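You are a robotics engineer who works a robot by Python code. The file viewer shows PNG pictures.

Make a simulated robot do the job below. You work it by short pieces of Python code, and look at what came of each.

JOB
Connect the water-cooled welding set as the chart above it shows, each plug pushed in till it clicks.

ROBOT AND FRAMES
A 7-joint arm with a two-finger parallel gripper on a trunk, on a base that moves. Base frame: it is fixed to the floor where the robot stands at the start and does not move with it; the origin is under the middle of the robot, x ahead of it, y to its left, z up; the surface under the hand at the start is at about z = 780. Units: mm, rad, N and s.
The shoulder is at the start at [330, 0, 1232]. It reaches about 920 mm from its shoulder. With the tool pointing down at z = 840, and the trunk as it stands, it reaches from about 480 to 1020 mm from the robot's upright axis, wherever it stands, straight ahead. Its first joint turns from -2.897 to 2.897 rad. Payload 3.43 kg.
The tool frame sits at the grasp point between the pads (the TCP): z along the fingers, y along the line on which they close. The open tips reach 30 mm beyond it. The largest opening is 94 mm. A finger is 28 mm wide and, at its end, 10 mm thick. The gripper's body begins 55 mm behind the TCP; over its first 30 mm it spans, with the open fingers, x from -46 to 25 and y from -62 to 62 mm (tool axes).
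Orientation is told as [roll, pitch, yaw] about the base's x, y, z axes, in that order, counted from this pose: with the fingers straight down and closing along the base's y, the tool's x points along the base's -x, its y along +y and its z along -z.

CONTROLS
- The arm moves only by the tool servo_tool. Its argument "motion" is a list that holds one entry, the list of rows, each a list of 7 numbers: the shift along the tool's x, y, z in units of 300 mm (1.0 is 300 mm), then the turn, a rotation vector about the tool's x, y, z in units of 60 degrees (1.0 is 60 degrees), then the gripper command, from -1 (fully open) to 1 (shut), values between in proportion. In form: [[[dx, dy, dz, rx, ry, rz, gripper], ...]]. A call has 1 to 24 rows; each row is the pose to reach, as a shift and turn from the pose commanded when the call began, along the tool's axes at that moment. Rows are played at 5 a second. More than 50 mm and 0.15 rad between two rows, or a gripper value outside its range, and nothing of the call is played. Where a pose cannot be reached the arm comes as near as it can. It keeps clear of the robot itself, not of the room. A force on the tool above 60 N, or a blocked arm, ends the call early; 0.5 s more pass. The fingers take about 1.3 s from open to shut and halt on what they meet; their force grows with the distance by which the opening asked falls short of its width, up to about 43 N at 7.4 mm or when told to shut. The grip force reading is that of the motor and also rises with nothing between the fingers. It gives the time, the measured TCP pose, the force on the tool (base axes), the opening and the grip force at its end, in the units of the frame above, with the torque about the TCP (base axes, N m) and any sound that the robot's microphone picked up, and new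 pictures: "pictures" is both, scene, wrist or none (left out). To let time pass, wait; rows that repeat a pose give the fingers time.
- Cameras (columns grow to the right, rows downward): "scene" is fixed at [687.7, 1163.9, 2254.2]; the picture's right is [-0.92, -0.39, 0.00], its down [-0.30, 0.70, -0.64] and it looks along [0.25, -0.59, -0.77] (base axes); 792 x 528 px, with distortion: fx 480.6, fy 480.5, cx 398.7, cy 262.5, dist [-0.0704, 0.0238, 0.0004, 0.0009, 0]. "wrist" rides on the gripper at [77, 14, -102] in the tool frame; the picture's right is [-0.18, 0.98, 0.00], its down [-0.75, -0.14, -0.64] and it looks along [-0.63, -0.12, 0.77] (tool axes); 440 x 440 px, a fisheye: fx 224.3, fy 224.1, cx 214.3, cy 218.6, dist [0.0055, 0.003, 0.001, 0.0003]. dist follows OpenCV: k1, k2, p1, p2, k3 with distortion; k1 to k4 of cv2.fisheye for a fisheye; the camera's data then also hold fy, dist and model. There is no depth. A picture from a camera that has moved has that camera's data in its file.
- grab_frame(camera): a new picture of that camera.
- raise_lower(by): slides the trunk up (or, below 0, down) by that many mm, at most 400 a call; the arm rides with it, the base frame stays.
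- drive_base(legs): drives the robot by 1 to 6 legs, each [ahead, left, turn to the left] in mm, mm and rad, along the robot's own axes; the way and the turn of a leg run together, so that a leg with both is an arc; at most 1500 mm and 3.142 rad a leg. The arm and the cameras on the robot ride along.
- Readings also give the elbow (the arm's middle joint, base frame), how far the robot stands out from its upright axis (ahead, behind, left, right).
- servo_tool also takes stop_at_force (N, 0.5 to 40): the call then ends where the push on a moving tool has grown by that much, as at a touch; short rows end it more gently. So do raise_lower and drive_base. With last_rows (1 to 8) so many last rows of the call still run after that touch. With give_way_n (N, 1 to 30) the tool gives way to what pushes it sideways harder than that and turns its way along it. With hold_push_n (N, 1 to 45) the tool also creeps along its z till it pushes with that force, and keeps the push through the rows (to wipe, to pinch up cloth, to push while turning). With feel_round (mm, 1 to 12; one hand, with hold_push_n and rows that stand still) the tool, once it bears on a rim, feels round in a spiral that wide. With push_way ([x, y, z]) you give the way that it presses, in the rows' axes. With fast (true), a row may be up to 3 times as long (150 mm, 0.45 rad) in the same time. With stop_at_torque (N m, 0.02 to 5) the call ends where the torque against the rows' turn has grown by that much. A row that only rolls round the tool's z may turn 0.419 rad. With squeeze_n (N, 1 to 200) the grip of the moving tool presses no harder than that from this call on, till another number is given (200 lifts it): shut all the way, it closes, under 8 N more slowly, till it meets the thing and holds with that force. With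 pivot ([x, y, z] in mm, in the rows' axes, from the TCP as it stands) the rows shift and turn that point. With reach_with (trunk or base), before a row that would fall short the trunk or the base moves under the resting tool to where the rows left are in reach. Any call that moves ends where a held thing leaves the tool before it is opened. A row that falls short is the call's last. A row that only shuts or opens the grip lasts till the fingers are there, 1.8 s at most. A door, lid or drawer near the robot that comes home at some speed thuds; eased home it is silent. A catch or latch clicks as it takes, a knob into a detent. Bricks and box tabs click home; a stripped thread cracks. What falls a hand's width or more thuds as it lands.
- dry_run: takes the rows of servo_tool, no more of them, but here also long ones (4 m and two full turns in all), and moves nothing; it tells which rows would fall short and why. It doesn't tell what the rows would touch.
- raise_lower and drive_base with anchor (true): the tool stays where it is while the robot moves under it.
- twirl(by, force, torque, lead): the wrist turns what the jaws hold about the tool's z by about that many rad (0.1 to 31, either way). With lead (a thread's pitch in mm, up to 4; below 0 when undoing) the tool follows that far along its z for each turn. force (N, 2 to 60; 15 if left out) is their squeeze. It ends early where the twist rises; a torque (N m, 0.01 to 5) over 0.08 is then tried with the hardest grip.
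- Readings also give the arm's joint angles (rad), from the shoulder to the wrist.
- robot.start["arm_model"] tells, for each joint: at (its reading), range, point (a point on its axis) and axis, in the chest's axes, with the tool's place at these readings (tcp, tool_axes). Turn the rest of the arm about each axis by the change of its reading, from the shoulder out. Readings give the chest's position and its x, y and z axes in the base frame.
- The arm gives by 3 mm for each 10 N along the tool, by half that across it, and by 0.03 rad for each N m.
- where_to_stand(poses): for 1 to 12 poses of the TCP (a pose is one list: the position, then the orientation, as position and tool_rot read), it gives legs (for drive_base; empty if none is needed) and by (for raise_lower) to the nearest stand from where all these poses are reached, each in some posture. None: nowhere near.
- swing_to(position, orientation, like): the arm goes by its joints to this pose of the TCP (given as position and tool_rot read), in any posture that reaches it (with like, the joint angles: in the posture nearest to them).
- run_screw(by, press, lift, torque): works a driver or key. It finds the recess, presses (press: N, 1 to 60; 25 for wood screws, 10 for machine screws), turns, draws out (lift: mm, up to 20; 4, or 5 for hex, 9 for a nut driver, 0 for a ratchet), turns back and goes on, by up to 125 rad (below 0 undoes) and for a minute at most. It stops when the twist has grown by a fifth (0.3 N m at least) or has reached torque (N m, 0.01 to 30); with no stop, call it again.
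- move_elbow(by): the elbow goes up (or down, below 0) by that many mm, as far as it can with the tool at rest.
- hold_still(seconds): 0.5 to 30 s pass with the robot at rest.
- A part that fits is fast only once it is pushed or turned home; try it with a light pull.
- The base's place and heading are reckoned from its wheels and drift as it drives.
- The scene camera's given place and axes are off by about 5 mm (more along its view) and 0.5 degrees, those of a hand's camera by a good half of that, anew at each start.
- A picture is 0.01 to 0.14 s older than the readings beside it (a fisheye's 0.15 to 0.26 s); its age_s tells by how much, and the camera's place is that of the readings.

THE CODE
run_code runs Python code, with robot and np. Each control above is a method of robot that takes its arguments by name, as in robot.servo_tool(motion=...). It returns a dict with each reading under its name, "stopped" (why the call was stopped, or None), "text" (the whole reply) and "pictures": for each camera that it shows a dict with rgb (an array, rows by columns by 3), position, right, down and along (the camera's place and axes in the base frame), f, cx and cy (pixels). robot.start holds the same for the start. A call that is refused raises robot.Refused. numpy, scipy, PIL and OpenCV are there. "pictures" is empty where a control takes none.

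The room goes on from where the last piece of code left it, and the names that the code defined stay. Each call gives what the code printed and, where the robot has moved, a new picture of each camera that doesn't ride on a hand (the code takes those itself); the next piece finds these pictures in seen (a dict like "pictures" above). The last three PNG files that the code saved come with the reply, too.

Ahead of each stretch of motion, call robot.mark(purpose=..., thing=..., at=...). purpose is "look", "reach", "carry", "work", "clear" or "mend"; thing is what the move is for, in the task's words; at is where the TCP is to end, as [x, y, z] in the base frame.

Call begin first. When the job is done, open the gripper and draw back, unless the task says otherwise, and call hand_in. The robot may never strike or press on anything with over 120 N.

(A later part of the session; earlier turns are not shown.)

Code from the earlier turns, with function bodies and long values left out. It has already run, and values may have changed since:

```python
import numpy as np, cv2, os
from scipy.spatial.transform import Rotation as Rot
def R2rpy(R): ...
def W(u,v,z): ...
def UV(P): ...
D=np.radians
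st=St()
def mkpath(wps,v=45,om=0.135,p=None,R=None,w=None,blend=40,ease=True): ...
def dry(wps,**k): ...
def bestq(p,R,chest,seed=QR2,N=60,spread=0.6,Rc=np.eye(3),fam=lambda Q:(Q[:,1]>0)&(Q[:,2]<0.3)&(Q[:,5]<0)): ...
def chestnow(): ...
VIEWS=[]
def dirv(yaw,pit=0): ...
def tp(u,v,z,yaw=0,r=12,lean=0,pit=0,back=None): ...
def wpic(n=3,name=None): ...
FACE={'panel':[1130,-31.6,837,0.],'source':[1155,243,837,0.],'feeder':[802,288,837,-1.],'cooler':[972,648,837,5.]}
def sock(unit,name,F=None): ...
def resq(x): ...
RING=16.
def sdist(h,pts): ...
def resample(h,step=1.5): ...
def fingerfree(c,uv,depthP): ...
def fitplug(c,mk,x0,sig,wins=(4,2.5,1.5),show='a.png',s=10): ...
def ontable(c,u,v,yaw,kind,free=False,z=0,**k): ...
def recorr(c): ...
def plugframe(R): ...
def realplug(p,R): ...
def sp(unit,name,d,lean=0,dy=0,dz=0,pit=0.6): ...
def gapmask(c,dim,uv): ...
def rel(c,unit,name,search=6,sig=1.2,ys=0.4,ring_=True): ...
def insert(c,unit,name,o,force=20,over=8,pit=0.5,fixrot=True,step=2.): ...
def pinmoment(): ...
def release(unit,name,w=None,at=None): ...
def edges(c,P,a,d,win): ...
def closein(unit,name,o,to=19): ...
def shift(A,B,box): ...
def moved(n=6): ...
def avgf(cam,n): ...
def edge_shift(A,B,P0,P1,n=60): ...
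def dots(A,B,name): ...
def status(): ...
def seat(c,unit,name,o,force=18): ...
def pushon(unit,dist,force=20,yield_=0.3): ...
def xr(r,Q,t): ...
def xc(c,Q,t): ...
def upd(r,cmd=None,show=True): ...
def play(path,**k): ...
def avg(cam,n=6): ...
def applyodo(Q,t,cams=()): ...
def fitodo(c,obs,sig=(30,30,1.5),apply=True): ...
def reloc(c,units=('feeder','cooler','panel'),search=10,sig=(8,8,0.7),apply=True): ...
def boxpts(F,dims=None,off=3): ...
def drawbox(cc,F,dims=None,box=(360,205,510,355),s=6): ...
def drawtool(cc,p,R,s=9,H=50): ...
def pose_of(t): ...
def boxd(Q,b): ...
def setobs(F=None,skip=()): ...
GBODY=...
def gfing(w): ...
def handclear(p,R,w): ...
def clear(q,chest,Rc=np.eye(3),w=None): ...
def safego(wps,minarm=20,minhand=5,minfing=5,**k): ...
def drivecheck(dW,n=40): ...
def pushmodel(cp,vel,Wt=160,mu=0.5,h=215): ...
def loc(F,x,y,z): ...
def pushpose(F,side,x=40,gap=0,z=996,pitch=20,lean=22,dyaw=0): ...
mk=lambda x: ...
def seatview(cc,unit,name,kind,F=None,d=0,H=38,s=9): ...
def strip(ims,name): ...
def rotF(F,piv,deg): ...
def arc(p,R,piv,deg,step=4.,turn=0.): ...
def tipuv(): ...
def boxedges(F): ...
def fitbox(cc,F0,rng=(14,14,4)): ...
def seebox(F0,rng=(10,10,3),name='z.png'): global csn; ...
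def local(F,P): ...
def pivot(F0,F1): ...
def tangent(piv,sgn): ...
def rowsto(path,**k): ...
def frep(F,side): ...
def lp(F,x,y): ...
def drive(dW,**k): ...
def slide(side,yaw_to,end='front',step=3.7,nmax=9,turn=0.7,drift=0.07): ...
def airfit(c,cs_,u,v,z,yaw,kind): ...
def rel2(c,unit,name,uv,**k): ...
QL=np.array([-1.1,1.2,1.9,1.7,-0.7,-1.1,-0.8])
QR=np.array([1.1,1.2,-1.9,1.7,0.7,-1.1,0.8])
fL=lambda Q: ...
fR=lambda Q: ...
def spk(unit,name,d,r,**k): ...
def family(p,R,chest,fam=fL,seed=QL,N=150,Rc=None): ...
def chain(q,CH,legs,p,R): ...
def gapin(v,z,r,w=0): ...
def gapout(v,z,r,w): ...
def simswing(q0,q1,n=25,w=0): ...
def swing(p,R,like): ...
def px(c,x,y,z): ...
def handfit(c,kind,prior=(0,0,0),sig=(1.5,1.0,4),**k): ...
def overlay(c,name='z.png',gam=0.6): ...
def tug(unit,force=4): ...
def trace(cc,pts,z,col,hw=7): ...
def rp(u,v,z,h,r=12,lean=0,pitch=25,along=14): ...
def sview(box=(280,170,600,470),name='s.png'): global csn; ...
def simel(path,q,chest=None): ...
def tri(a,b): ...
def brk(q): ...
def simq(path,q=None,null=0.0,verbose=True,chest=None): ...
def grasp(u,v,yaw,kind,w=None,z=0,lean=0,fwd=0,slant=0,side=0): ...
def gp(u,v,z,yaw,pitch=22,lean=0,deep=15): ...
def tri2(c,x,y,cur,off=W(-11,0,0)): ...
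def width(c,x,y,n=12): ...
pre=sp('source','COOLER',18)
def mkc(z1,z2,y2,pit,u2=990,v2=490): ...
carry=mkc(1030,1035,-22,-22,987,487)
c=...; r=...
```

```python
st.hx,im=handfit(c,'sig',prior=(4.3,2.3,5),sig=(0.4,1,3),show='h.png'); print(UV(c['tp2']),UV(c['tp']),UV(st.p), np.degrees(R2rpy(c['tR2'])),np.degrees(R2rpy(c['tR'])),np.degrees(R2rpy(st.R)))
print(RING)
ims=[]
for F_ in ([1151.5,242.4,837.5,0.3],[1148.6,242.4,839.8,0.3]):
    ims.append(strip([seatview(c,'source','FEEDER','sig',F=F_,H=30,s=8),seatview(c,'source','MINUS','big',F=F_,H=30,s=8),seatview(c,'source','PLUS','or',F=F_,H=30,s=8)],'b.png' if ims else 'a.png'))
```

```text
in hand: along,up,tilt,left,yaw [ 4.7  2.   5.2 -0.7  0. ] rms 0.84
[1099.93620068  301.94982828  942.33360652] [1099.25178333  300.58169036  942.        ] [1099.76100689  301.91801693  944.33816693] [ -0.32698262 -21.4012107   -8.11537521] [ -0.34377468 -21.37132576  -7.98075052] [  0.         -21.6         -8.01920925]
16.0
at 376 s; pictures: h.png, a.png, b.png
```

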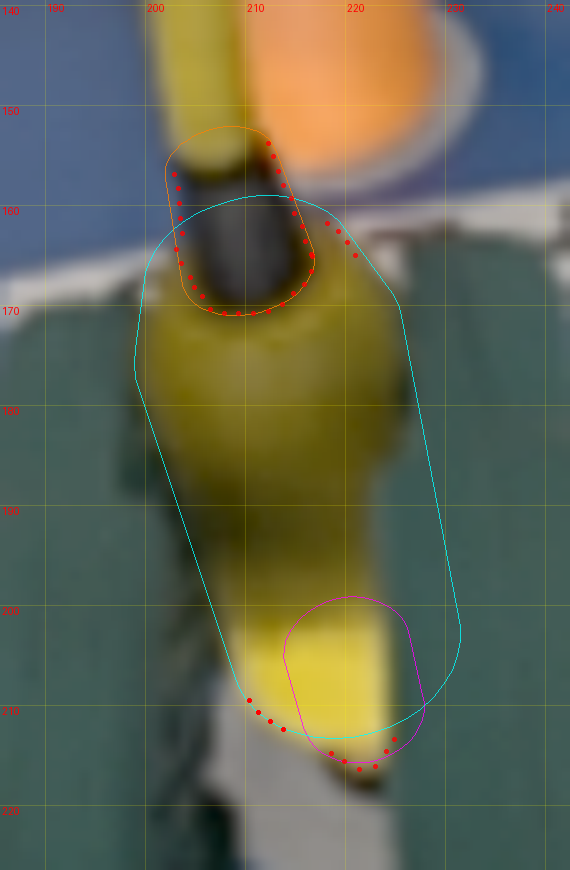

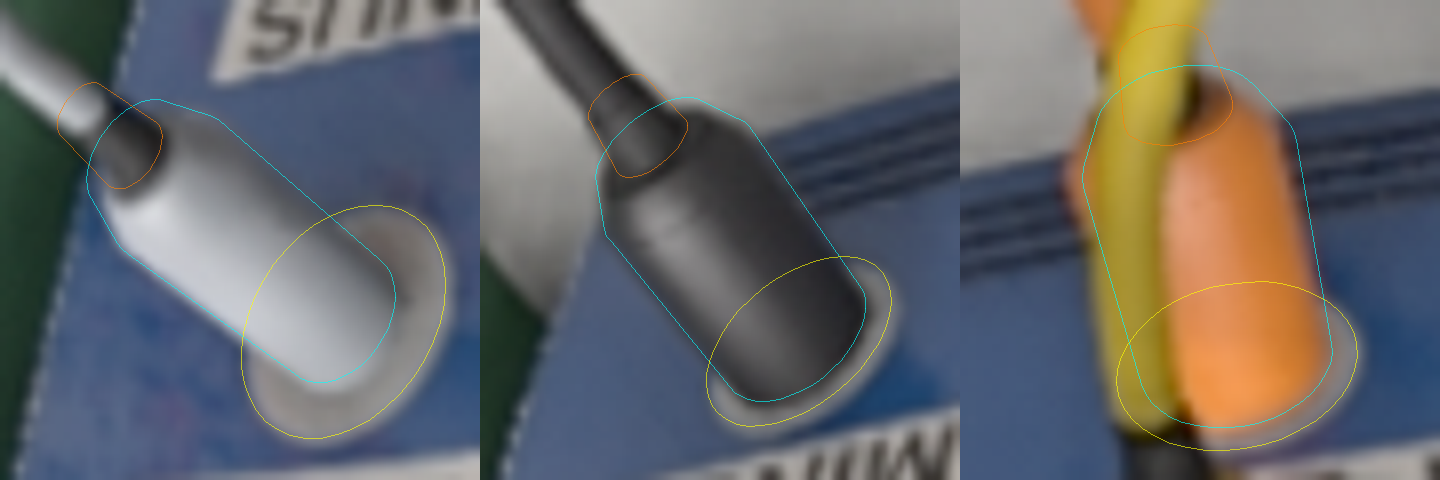

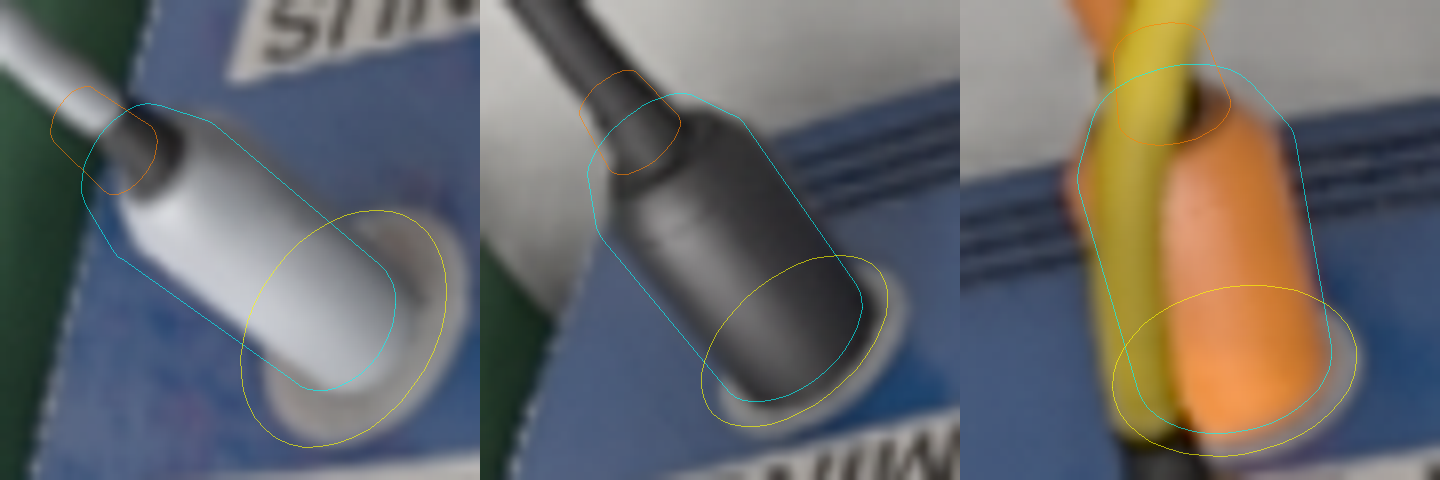

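```python
keep=list(FACE['source']); FACE['source']=[1152.4,242.4,837.6,0.3]
o,F=rel(c,'source','COOLER')
print('grey final',handclear(VIEWS[73]['tp'],VIEWS[73]['tR'],16))
for pit in (0.5,1.5,2.5): print(pit,handclear(*sp('source','COOLER',0,pit=pit),16))
print(GBODY.min(0),GBODY.max(0))
```

```text
rel: shoulder before, tip left, tip up [17.5 -0.9  2.4] yaw,pitch [-0.3  4.6] face [1152.2  242.4  837.1    0.3] [] 8 edge pts, chi 1.2
grey final {'body': (5, 'source'), 'cam': (26, 'feeder'), 'fing': (-3, 'pFEEDER')}
0.5 {'body': (4, 'source'), 'cam': (32, 'feeder'), 'fing': (10, 'source')}
1.5 {'body': (6, 'source'), 'cam': (30, 'feeder'), 'fing': (10, 'source')}
2.5 {'body': (7, 'source'), 'cam': (28, 'feeder'), 'fing': (10, 'source')}
[-46. -62. -85.] [ 25.  62. -32.]
at 376 s; pictures: a.png
```

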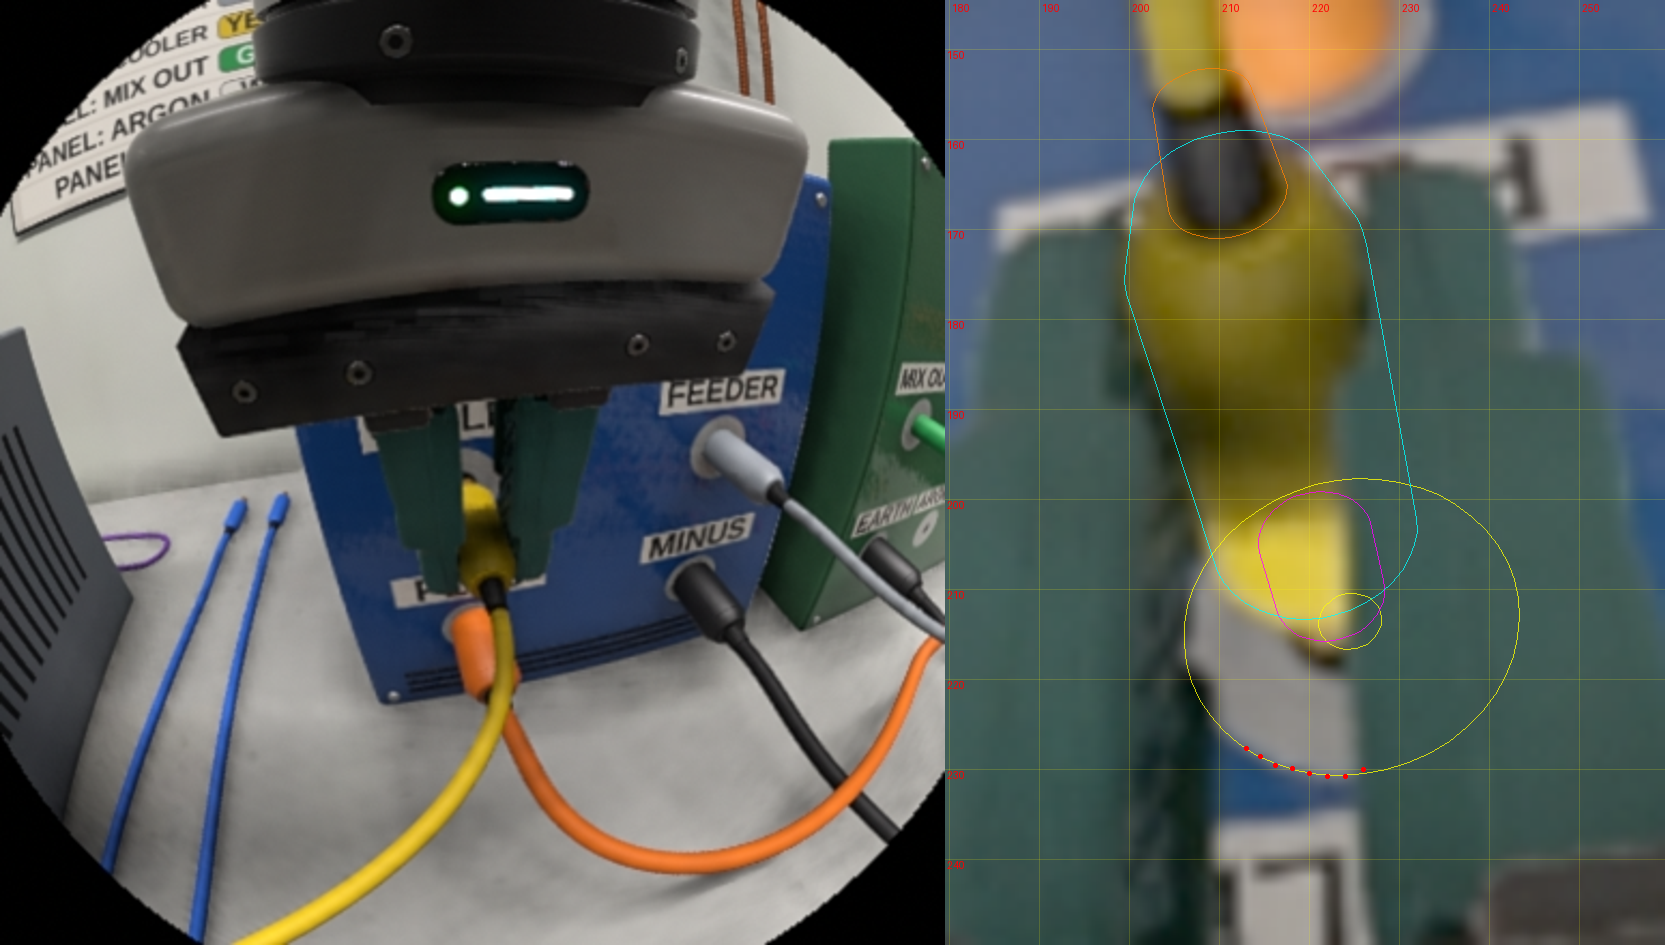

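```python
def level(c,unit,o,to=15,pit=1.2):
    y=FACE[unit][3]; a=dirv(y); b=dirv(y+90); P,ax=realplug(st.p,st.R); tip=P+ax*14
    _,axm=realplug(c['tp2'],c['tR2']); _,axr=realplug(c['tp'],c['tR']); axm=(axm+axr)/2
    Q=Rot.from_rotvec(np.cross(axm,dirv(y,pit))).as_matrix(); R=Q@st.R; p=tip+Q@(st.p-tip)-o[1]*b-[0,0,o[2]]+a*(o[0]-to)
    return play([(p,R,0),(p,R,0)])
level(c,'source',o,to=15.5)
c=wpic(3,'w.png'); hx,im=handfit(c,'sig',prior=st.hx[:3],sig=(0.4,1,2),show='h.png'); o,F=rel(c,'source','COOLER'); print(UV(c['tp2']),UV(c['tp']),UV(st.p))
```

```text
t376.1 S [1131.8  304.8  915.6] F [ 0.5 -0.4 -0.7] M [ 0.    0.06 -0.02] w 16.3 43.4 q [-0.65  1.    1.68  1.92 -0.71 -1.53 -1.13] elb [ 923.  616. 1146.] sh [ 683.  424. 1350.] clr (66, 'elb', 'ch') |  ['stops so far: 2, the hardest at 68 N']
in hand: along,up,tilt,left,yaw [ 5.1  2.5  6.5 -0.2  0.5] rms 0.67
rel: shoulder before, tip left, tip up [16.5  0.6 -0.5] yaw,pitch [0.1 1.3] face [1152.7  243.1  838.1    0.3] [] 8 edge pts, chi 2.2
[1102.93648032  303.86100498  943.13108056] [1103.50746862  304.7264633   943.1       ] [1103.18564859  302.64004432  944.78547301]
at 376 s; pictures: scene, w.png, h.png, a.png
```

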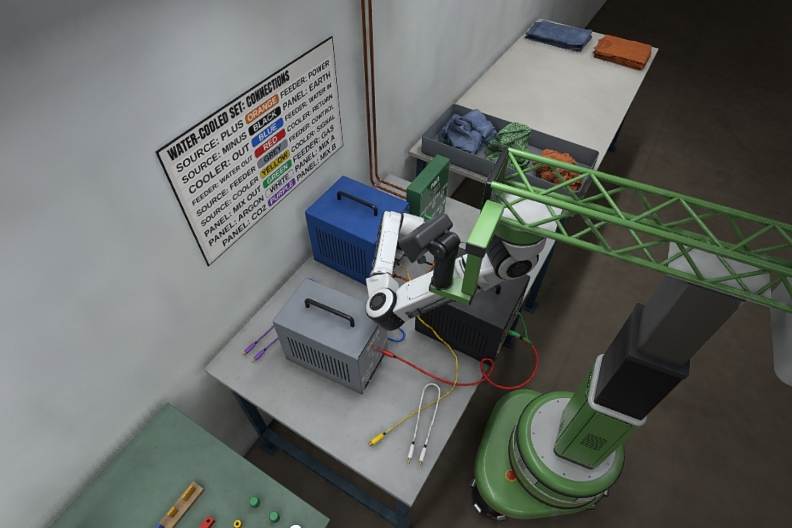

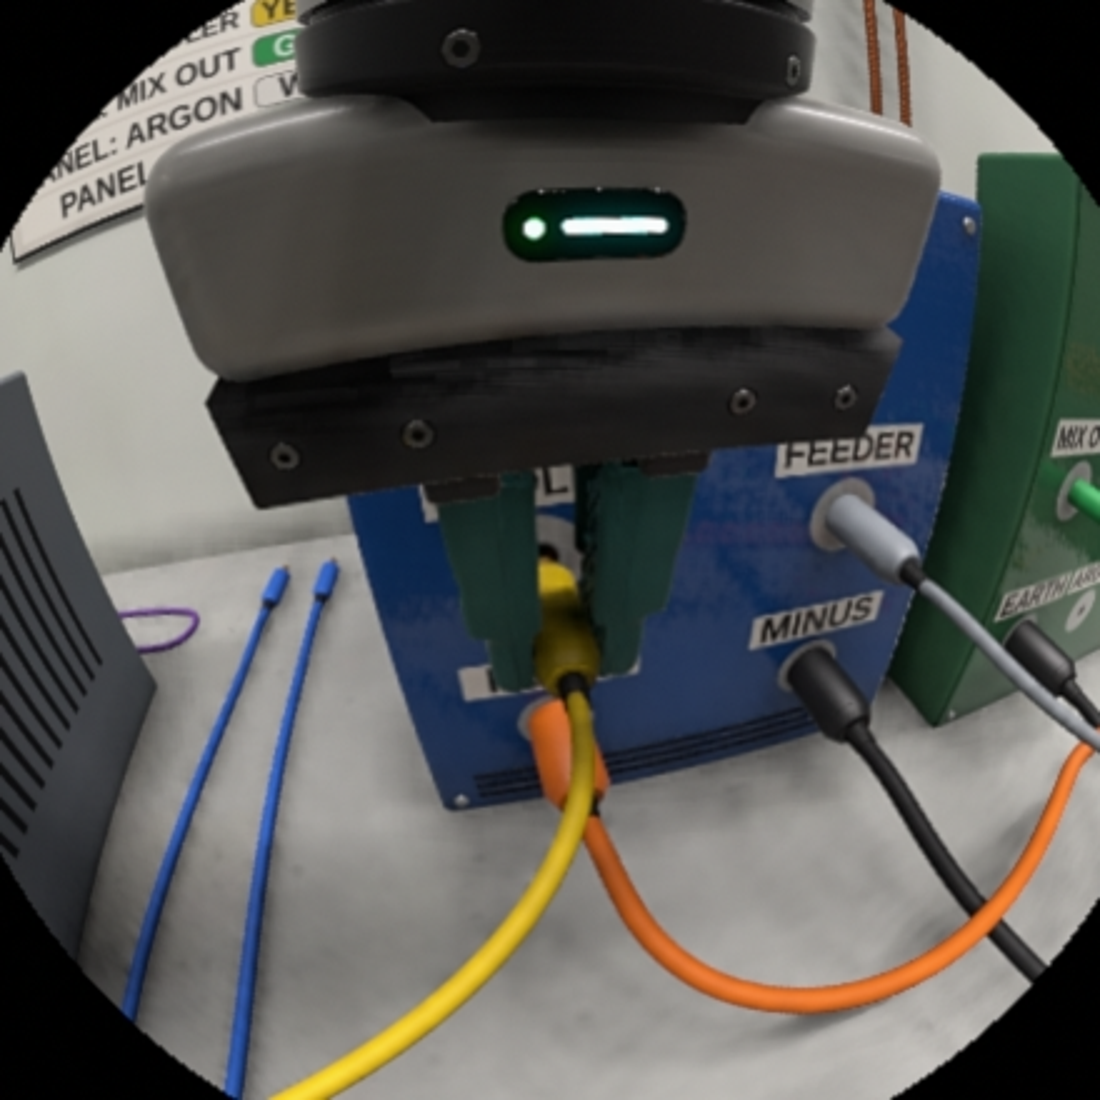

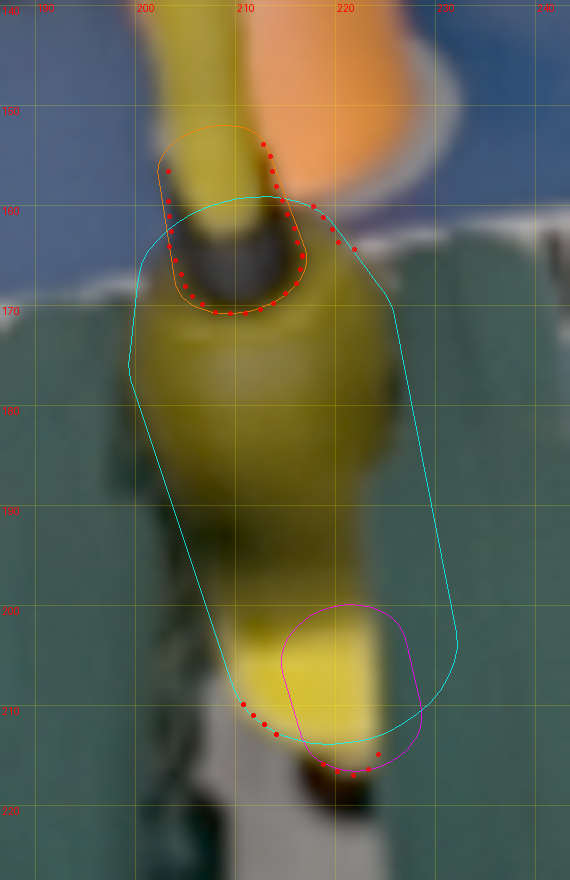

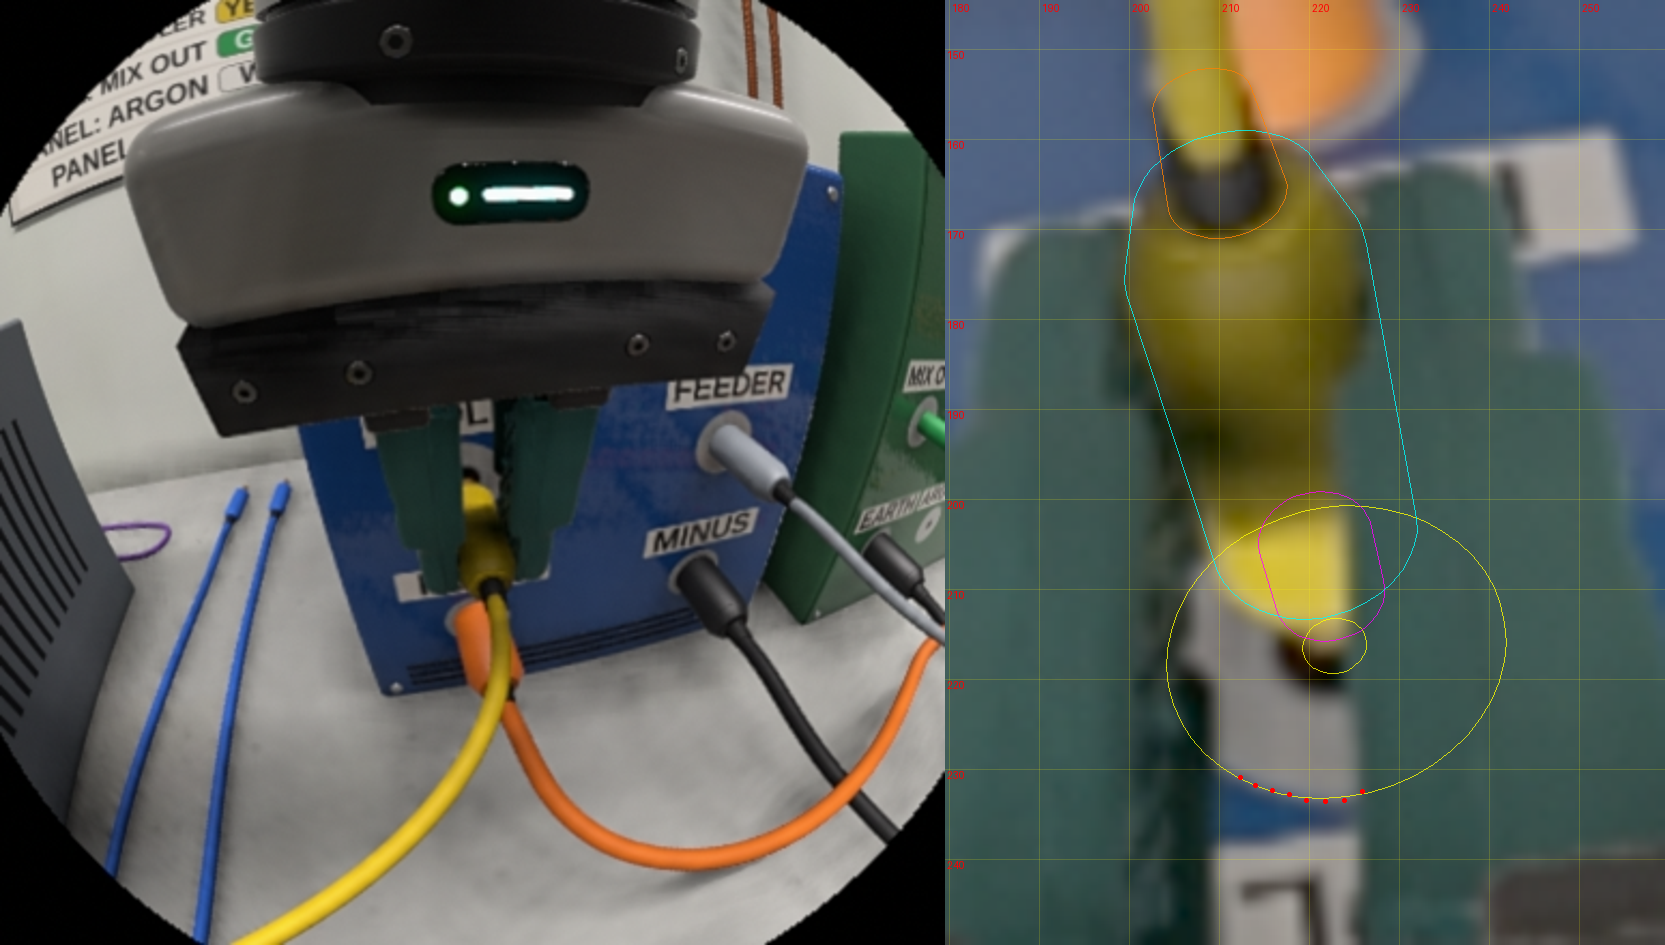

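```python
o=np.array([16.3,0.5,0.0])
r=insert(c,'source','COOLER',o,force=20,over=7,pit=1.0)
if st.snap:
    f=tug('source',force=6)
c=wpic(3,'w.png')
```

```text
t379.2 S [1148.3  303.   918.2] F [-17.5   3.4   0. ] M [0.13 0.52 0.2 ] w 15.9 43.2 q [-0.61  1.    1.64  1.85 -0.75 -1.53 -1.09] elb [ 938.  607. 1149.] sh [ 683.  423. 1348.] clr (65, 'elb', 'ch') |  ['heard: snap', 'stops so far: 2, the hardest at 68 N']
SNAP
t380.0 S [1147.9  303.1  916.7] F [ 5.5 -0.6 -3.3] M [-0.04 -0.03 -0.13] w 15.9 43.1 q [-0.62  1.01  1.66  1.87 -0.72 -1.52 -1.11] elb [ 934.  610. 1150.] sh [ 683.  424. 1349.] clr (65, 'elb', 'ch') |  ['mean force: [5.69, -0.98, -2.62]', 'stops so far: 2, the hardest at 68 N']
   pull 5.8 N, hand moved 1.2
at 380 s; pictures: scene, w.png
```

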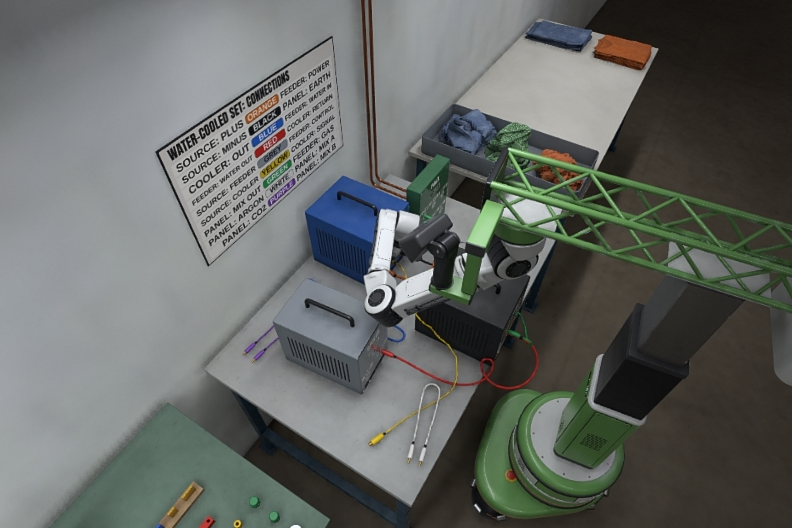

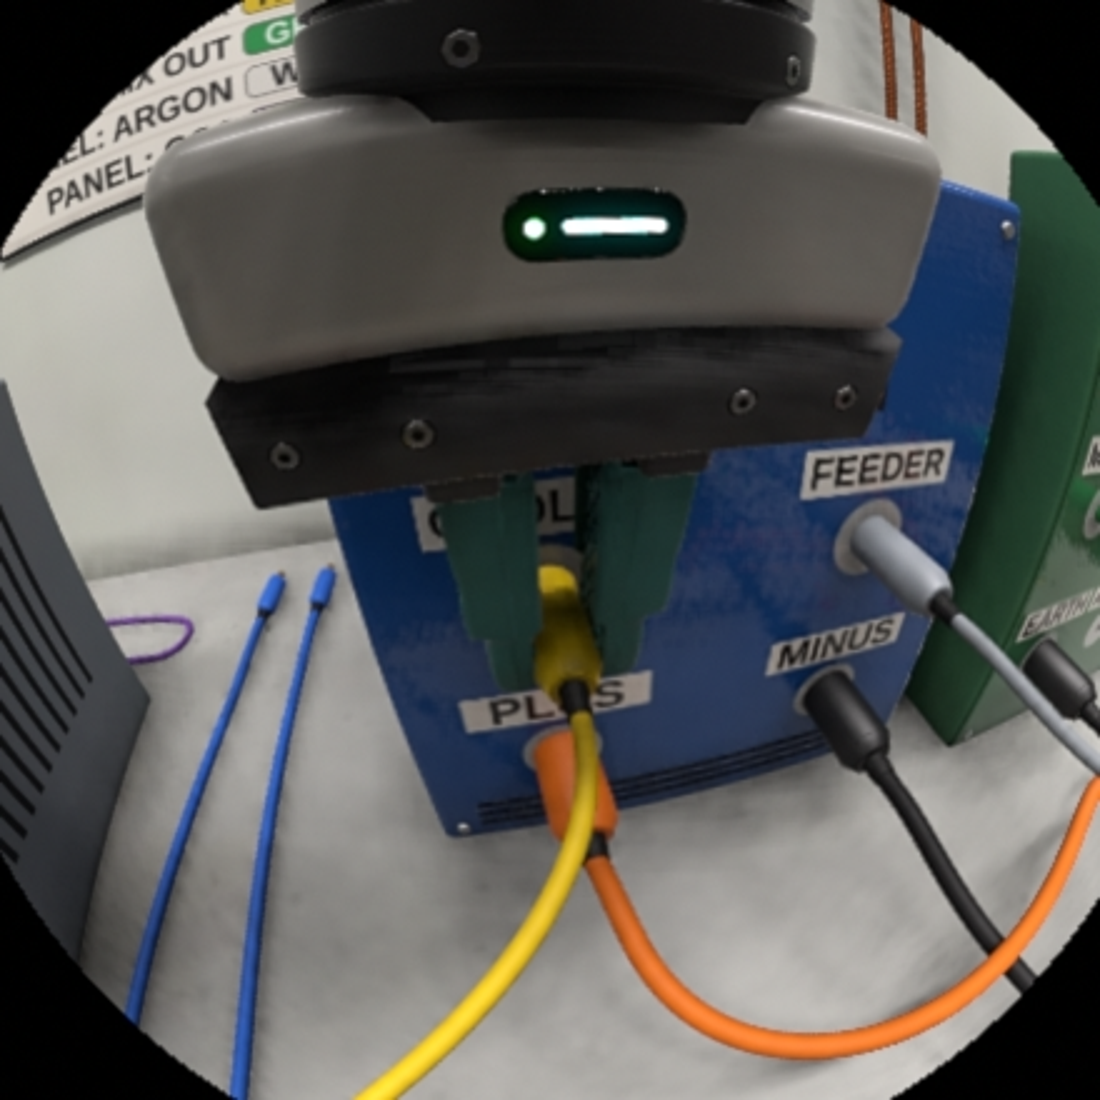

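```python
release('source','COOLER'); st.hx=np.zeros(5); st.held=0; FACE['source']=[1152.4,242.2,839.8,0.2]; setobs()
F0=FACE['feeder']; F1=rotF(F0,boxpts(F0)['FR'],-14); F2=rotF(F1,boxpts(F1)['FL'],27); F3=rotF(F2,boxpts(F2)['FR'],-18)
for F_ in (F0,F1,F2,F3): print(np.round(F_,1),{k:v.round().tolist() for k,v in boxpts(F_).items()})
print(QL,QR)
print([l for l in st.log if 'stands out' in l][-1])
```

```text
t381.2 S [1147.9  302.7  918.1] F [0.2 0.  0.4] M [-0.03 -0.   -0.02] w 31.9 0.1 q [-0.62  1.01  1.66  1.87 -0.73 -1.52 -1.11] elb [ 937.  614. 1149.] sh [ 683.  424. 1349.] clr (66, 'elb', 'ch') |  ['mean force: [-0.24, 0.26, -1.1]', 'stops so far: 2, the hardest at 68 N']
[650.5 304.  840.    2.1] {'FL': [649.0, 424.0], 'FR': [658.0, 184.0], 'RR': [958.0, 195.0], 'RL': [949.0, 435.0], 'C': [803.0, 310.0]}
[679.7 302.2 840.  -11.9] {'FL': [707.0, 419.0], 'FR': [658.0, 184.0], 'RR': [951.0, 122.0], 'RL': [1001.0, 357.0], 'C': [829.0, 271.0]}
[735.7 302.4 840.   15.1] {'FL': [707.0, 419.0], 'FR': [770.0, 187.0], 'RR': [1060.0, 265.0], 'RL': [997.0, 497.0], 'C': [883.0, 342.0]}
[773.  307.3 840.   -2.9] {'FL': [782.0, 427.0], 'FR': [770.0, 187.0], 'RR': [1070.0, 172.0], 'RL': [1082.0, 412.0], 'C': [926.0, 300.0]}
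[-1.1  1.2  1.9  1.7 -0.7 -1.1 -0.8] [ 1.1  1.2 -1.9  1.7  0.7 -1.1  0.8]
time_s: 381.2
position: [1151.3, 136.1, 945.7]
tool_rot: [0.002, -0.315, -0.137]
contact_force: [0.2, 0.0, 0.4]
mean force: [-0.24, 0.26, -1.1]
ft_torque: [-0.03, 0.0, -0.02]
grip_width: 31.9
finger_force: 0.1
joint angles: [-0.621, 1.011, 1.656, 1.868, -0.728, -1.52, -1.11]
elbow: [1014.4, 470.6, 1149.2]
joints allow a turn about the tool's z of: [4.887, -2.618]
trunk travel left (down, up): [-544.0, 66.0]
robot x, y, heading: [406.4, 314.3, -0.003]
stands out: [795.0, 450.0, 318.0, 314.0]
chest position: [735.8, 318.2, 1348.7]
chest axes: [[1.0, -0.0031, -0.0002], [0.0031, 1.0, 0.0], [0.0002, 0.0, 1.0]]
stops so far: 2, the hardest at 68 N
at 381 s; pictures: scene
```

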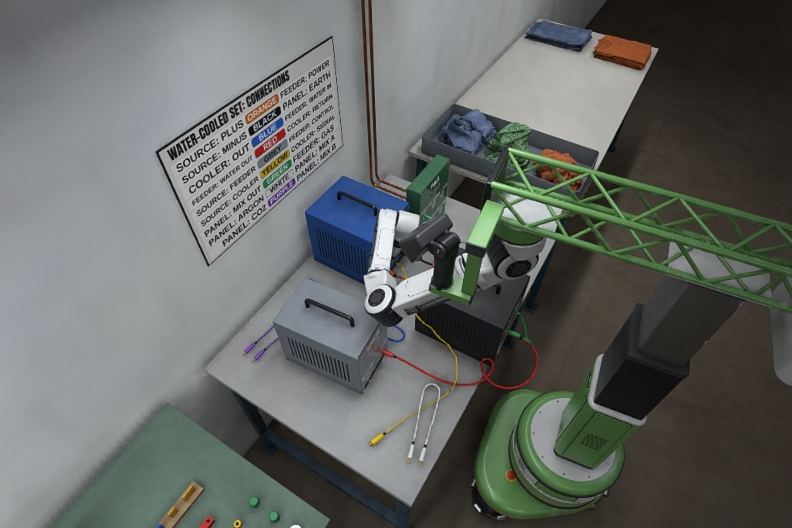

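```python
def spF(F,name,d,r,lean=0):
    s=sock('feeder',name,F); y=F[3]; return tp(s[0]-d*np.cos(D(y)),s[1]-d*np.sin(D(y)),s[2],y,r,lean)
items=[('L0',F0,pushpose(F0,1,250,z=990,pitch=25,lean=20)),('L1',F1,pushpose(F1,1,260,z=990,pitch=25,lean=20)),('R1',F1,pushpose(F1,-1,250,z=990,pitch=25,lean=20)),('R2',F2,pushpose(F2,-1,260,z=990,pitch=25,lean=20)),
 ('L2',F2,pushpose(F2,1,250,z=990,pitch=25,lean=20)),('L3',F3,pushpose(F3,1,260,z=990,pitch=25,lean=20)),
 ('or',F2,tp(728,25,793,221,12.8)),('POW',F2,spF(F2,'POWER',20,12.8)),('gr',F2,tp(715,-85,789,188,9)),('CON',F2,spF(F2,'CONTROL',20,9)),('GAS',F2,spF(F2,'GAS',0,7))]
for nm,F_,(p,R) in items:
    setobs(F_); print(nm,UV(p).round(),handclear(p,R,0))
for CHv in ((420,300,1348),(450,200,1348),(380,200,1348),(450,350,1348),(500,300,1400)):
    print(CHv)
    for fam,seed,fn in ((fL,QL,'L'),(fR,QR,'R')):
        out=[]
        for nm,F_,(p,R) in items:
            setobs(F_); q,sc,cl,m=bestq(p,R,W(*CHv),seed=seed,fam=fam); out.append(f'{nm}:{sc:.1f}'+(f'({q[6]:.1f})' if q is not None else ''))
        print('  ',fn,' '.join(out))
setobs()
```

```text
L0 [ 886.  453. 1016.] {'body': (21, 'feeder'), 'cam': (56, 'feeder'), 'fing': (-1, 'feeder')}
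L1 [ 954.  388. 1016.] {'body': (21, 'feeder'), 'cam': (56, 'feeder'), 'fing': (-1, 'feeder')}
R1 [ 886.  115. 1016.] {'body': (21, 'feeder'), 'cam': (52, 'feeder'), 'fing': (0, 'feeder')}
R2 [1014.  232. 1016.] {'body': (21, 'feeder'), 'cam': (52, 'feeder'), 'fing': (0, 'feeder')}
L2 [ 931.  501. 1016.] {'body': (21, 'feeder'), 'cam': (56, 'feeder'), 'fing': (0, 'feeder')}
L3 [1030.  435. 1016.] {'body': (21, 'feeder'), 'cam': (56, 'feeder'), 'fing': (-1, 'feeder')}
or [751.  45. 815.] {'body': (61, 'feeder'), 'cam': (78, 'feeder'), 'fing': (114, 'feeder')}
POW [707. 217. 862.] {'body': (28, 'feeder'), 'cam': (136, 'pGAS'), 'fing': (26, 'feeder')}
gr [745. -81. 815.] {'body': (199, 'feeder'), 'cam': (219, 'pEARTH'), 'fing': (245, 'feeder')}
CON [700. 241. 946.] {'body': (28, 'feeder'), 'cam': (140, 'feeder'), 'fing': (26, 'feeder')}
GAS [694. 343. 948.] {'body': (8, 'feeder'), 'cam': (117, 'pGAS'), 'fing': (-7, 'pGAS')}
(420, 300, 1348)
   L L0:2.1(-0.4) L1:1.9(-0.1) R1:1.4(-1.4) R2:1.5(-1.2) L2:2.1(-0.5) L3:1.6(0.0) or:-0.2(1.5) POW:0.7(-1.0) gr:1.0(2.1) CON:0.6(-2.4) GAS:0.4(-1.8)
   R L0:1.1(1.8) L1:1.2(1.7) R1:1.2(0.6) R2:2.0(0.4) L2:1.3(1.5) L3:1.4(1.4) or:0.1(-3.0) POW:0.1(0.5) gr:0.5(2.8) CON:0.1(1.1) GAS:0.0(0.8)
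(450, 200, 1348)
   L L0:2.1(-0.0) L1:2.0(0.2) R1:1.4(-1.4) R2:1.5(-1.2) L2:2.1(-0.2) L3:1.6(0.2) or:-0.1(1.6) POW:0.7(-1.1) gr:0.9(1.9) CON:0.2(-1.9) GAS:0.5(-0.9)
   R L0:1.1(2.0) L1:1.2(1.9) R1:0.7(1.8) R2:1.7(0.6) L2:1.3(1.6) L3:1.3(1.6) or:0.3(-2.7) POW:-1.0 gr:0.6(-2.7) CON:-1.0 GAS:0.1(1.2)
(380, 200, 1348)
   L L0:2.1(0.0) L1:2.0(0.3) R1:1.5(-1.1) R2:1.7(-1.0) L2:2.1(-0.1) L3:1.6(0.4) or:-0.3(2.2) POW:0.8(-0.7) gr:1.0(2.1) CON:0.7(-1.9) GAS:0.9(-1.3)
   R L0:1.2(1.7) L1:1.2(1.7) R1:1.2(0.8) R2:1.9(0.6) L2:1.5(1.4) L3:1.6(1.3) or:0.2(-2.8) POW:0.2(0.8) gr:0.4(-2.8) CON:0.3(0.5) GAS:0.5(0.7)
(450, 350, 1348)
   L L0:1.7(-0.7) L1:1.9(-0.3) R1:1.4(-1.5) R2:1.4(-1.4) L2:2.0(-0.8) L3:1.6(-0.3) or:-0.1(1.4) POW:0.7(-1.2) gr:0.9(2.0) CON:0.6(-2.6) GAS:0.2(-2.5)
   R L0:0.8(1.7) L1:1.2(1.8) R1:1.2(0.5) R2:2.0(0.3) L2:1.1(1.5) L3:1.4(1.5) or:-0.1(3.0) POW:0.1(0.2) gr:0.7(2.7) CON:0.0(0.8) GAS:-1.0
(500, 300, 1400)
   L L0:1.7(-0.3) L1:1.9(-0.1) R1:1.2(-1.6) R2:1.4(-1.5) L2:2.0(-0.5) L3:1.6(0.0) or:0.0(1.4) POW:0.4(-1.9) gr:1.1(1.9) CON:0.4(-2.3) GAS:0.2(-1.8)
   R L0:0.8(2.0) L1:1.0(1.9) R1:0.9(0.5) R2:1.6(0.4) L2:1.0(1.7) L3:1.2(1.6) or:0.1(-3.0) POW:-1.0 gr:0.7(2.7) CON:-1.0 GAS:-1.0
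at 381 s; pictures: none, as the robot has not moved
```

```python
it2=[x for x in items if x[0] in ('L0','R1','R2','L3','POW','gr','CON','GAS')]+[('or%d'%l,F2,tp(728,25,793,221,12.8,l)) for l in (0,-15,15)]
res=[]
for u in (260,320,380):
  for v in (60,160,260):
    for z in (1290,1370):
        out={}
        for nm,F_,(p,R) in it2:
            setobs(F_); q,sc,cl,m=bestq(p,R,W(u,v,z),seed=QR,fam=fR,N=40); out[nm]=round(float(sc),1)
        print((u,v,z),out)
setobs()
```

```text
(260, 60, 1290) {'L0': 1.5, 'R1': 1.7, 'R2': 2.0, 'L3': -1.0, 'POW': 1.2, 'gr': 0.8, 'CON': 0.9, 'GAS': 1.3, 'or0': 0.2, 'or-15': 0.1, 'or15': 0.0}
(260, 60, 1370) {'L0': -1.0, 'R1': 1.7, 'R2': 1.3, 'L3': -1.0, 'POW': 1.2, 'gr': 0.5, 'CON': 1.3, 'GAS': 1.5, 'or0': 0.1, 'or-15': 0.5, 'or15': 0.0}
(260, 160, 1290) {'L0': 1.4, 'R1': 1.7, 'R2': 2.0, 'L3': -1.0, 'POW': 1.2, 'gr': 0.3, 'CON': 0.7, 'GAS': 0.9, 'or0': -0.1, 'or-15': 0.4, 'or15': 0.0}
(260, 160, 1370) {'L0': 1.6, 'R1': 1.8, 'R2': 1.6, 'L3': -1.0, 'POW': 1.2, 'gr': 0.5, 'CON': 1.2, 'GAS': 1.3, 'or0': -0.1, 'or-15': 0.6, 'or15': -0.0}
(260, 260, 1290) {'L0': 1.4, 'R1': 1.8, 'R2': 1.9, 'L3': -1.0, 'POW': 1.2, 'gr': 0.6, 'CON': 0.7, 'GAS': 0.7, 'or0': -0.1, 'or-15': 0.6, 'or15': -0.1}
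(260, 260, 1370) {'L0': 1.5, 'R1': 1.8, 'R2': -1.0, 'L3': -1.0, 'POW': 1.2, 'gr': -1.0, 'CON': 1.1, 'GAS': 1.1, 'or0': -0.1, 'or-15': -1.0, 'or15': -0.1}
(320, 60, 1290) {'L0': 1.3, 'R1': 1.4, 'R2': 1.9, 'L3': -1.0, 'POW': 1.0, 'gr': 1.1, 'CON': 0.5, 'GAS': 0.9, 'or0': 0.3, 'or-15': 0.0, 'or15': 0.1}
(320, 60, 1370) {'L0': 1.5, 'R1': 1.6, 'R2': 1.9, 'L3': -1.0, 'POW': 1.1, 'gr': 0.9, 'CON': 1.0, 'GAS': 1.3, 'or0': 0.3, 'or-15': 0.2, 'or15': 0.1}
(320, 160, 1290) {'L0': 1.3, 'R1': 1.4, 'R2': 1.9, 'L3': -1.0, 'POW': 0.8, 'gr': 0.5, 'CON': 0.4, 'GAS': 0.5, 'or0': 0.2, 'or-15': 0.1, 'or15': 0.0}
(320, 160, 1370) {'L0': 1.4, 'R1': 1.7, 'R2': 2.0, 'L3': -1.0, 'POW': 0.8, 'gr': 0.5, 'CON': 0.8, 'GAS': 0.9, 'or0': 0.2, 'or-15': 0.4, 'or15': 0.0}
(320, 260, 1290) {'L0': 1.3, 'R1': 1.6, 'R2': 2.0, 'L3': 1.6, 'POW': 0.8, 'gr': 0.3, 'CON': 0.3, 'GAS': 0.3, 'or0': -0.1, 'or-15': 0.5, 'or15': -0.0}
(320, 260, 1370) {'L0': 1.4, 'R1': 1.8, 'R2': 2.0, 'L3': 1.8, 'POW': 0.8, 'gr': 1.0, 'CON': 0.8, 'GAS': 0.8, 'or0': -0.1, 'or-15': 0.6, 'or15': -0.0}
(380, 60, 1290) {'L0': 1.2, 'R1': 0.9, 'R2': 1.8, 'L3': -1.0, 'POW': 0.7, 'gr': 1.2, 'CON': 0.2, 'GAS': 0.6, 'or0': 0.5, 'or-15': 0.4, 'or15': 0.1}
(380, 60, 1370) {'L0': 1.3, 'R1': 1.2, 'R2': 1.8, 'L3': -1.0, 'POW': 0.5, 'gr': 1.1, 'CON': 0.7, 'GAS': 1.0, 'or0': 0.4, 'or-15': 0.1, 'or15': 0.1}
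(380, 160, 1290) {'L0': 1.1, 'R1': 0.9, 'R2': 1.8, 'L3': 1.5, 'POW': 0.5, 'gr': 0.8, 'CON': 0.1, 'GAS': 0.2, 'or0': 0.3, 'or-15': -1.0, 'or15': 0.1}
(380, 160, 1370) {'L0': 1.2, 'R1': 1.2, 'R2': 1.9, 'L3': 1.6, 'POW': 0.2, 'gr': 0.6, 'CON': 0.4, 'GAS': 0.7, 'or0': 0.2, 'or-15': 0.3, 'or15': 0.0}
(380, 260, 1290) {'L0': 1.2, 'R1': 1.1, 'R2': 1.9, 'L3': 1.4, 'POW': 0.4, 'gr': 0.1, 'CON': -1.0, 'GAS': 0.0, 'or0': 0.0, 'or-15': 0.3, 'or15': 0.0}
(380, 260, 1370) {'L0': 1.2, 'R1': 1.4, 'R2': 2.0, 'L3': 1.6, 'POW': 0.3, 'gr': 0.6, 'CON': 0.4, 'GAS': 0.4, 'or0': -0.1, 'or-15': 0.6, 'or15': 0.0}
at 381 s; pictures: none, as the robot has not moved
```

```python
out=[(*tp(1139,303,962,0,9,pit=-4),32),(*tp(1132,312,1005,0,9,pit=-6),30),(*tp(1140,400,1085,0,9,pit=-12),10),(*tp(1185,570,1118,0,9,pit=-12),0)]
simq(mkpath(out,blend=25)); r=dry(out,blend=25)
if 'short' not in r['text'] and st.brk>80:
    robot.mark(purpose='reach',thing='feeder, to slide it back to its place',at=[float(x) for x in pushpose(FACE['feeder'],1,245,z=990,pitch=25,lean=20)[0]])
    r=safego(out,blend=25)
    c=wpic(3,'w.png')
    ch,_=chestnow(); dW=W(320,205,0)-ch*[1,1,0]
    if drivecheck(dW)>25: r=drive(dW); sview()
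```

```text
BRACKET (104, 9) 10 rows; end q [-1.03  1.32  1.3   1.72 -1.27 -1.72 -0.47] elb [ 857.  743. 1266.] arm (71, 'ch', 'elb', 0) hand (10, 'source', 'body', 0) fing (9, 'pCOOLER', 0) margin (0.24, 'j6', 4) err 0.0
every row is in reach
BRACKET (104, 9) 10 rows; end q [-1.03  1.32  1.3   1.72 -1.27 -1.72 -0.47] elb [ 857.  743. 1266.] arm (71, 'ch', 'elb', 0) hand (10, 'source', 'body', 0) fing (9, 'pCOOLER', 0) margin (0.24, 'j6', 4) err 0.0
t384.2 S [1181.6  567.  1113.1] F [-0.5  0.3 -0.9] M [-0.02 -0.01  0.01] w 0.0 32.9 q [-1.04  1.36  1.35  1.74 -1.31 -1.67 -0.48] elb [ 856.  745. 1278.] sh [ 683.  424. 1348.] clr (199, 'elb', 'ch') |  ['stops so far: 2, the hardest at 68 N']
drive clearance (49, 'fh', 'fing', np.float64(1.0))
t386.9 S [ 828.9  361.6 1115.5] F [-0.8  0.3  0.2] M [-0.05 -0.03 -0.03] w 0.0 32.4 q [-1.04  1.36  1.35  1.74 -1.31 -1.67 -0.48] elb [ 503.  540. 1277.] sh [ 331.  215. 1349.] clr (239, 'elb', 'feeder') |  ['stops so far: 2, the hardest at 68 N']
[28.7, 160.8, 0.001]
at 387 s; pictures: scene, w.png, s.png
```

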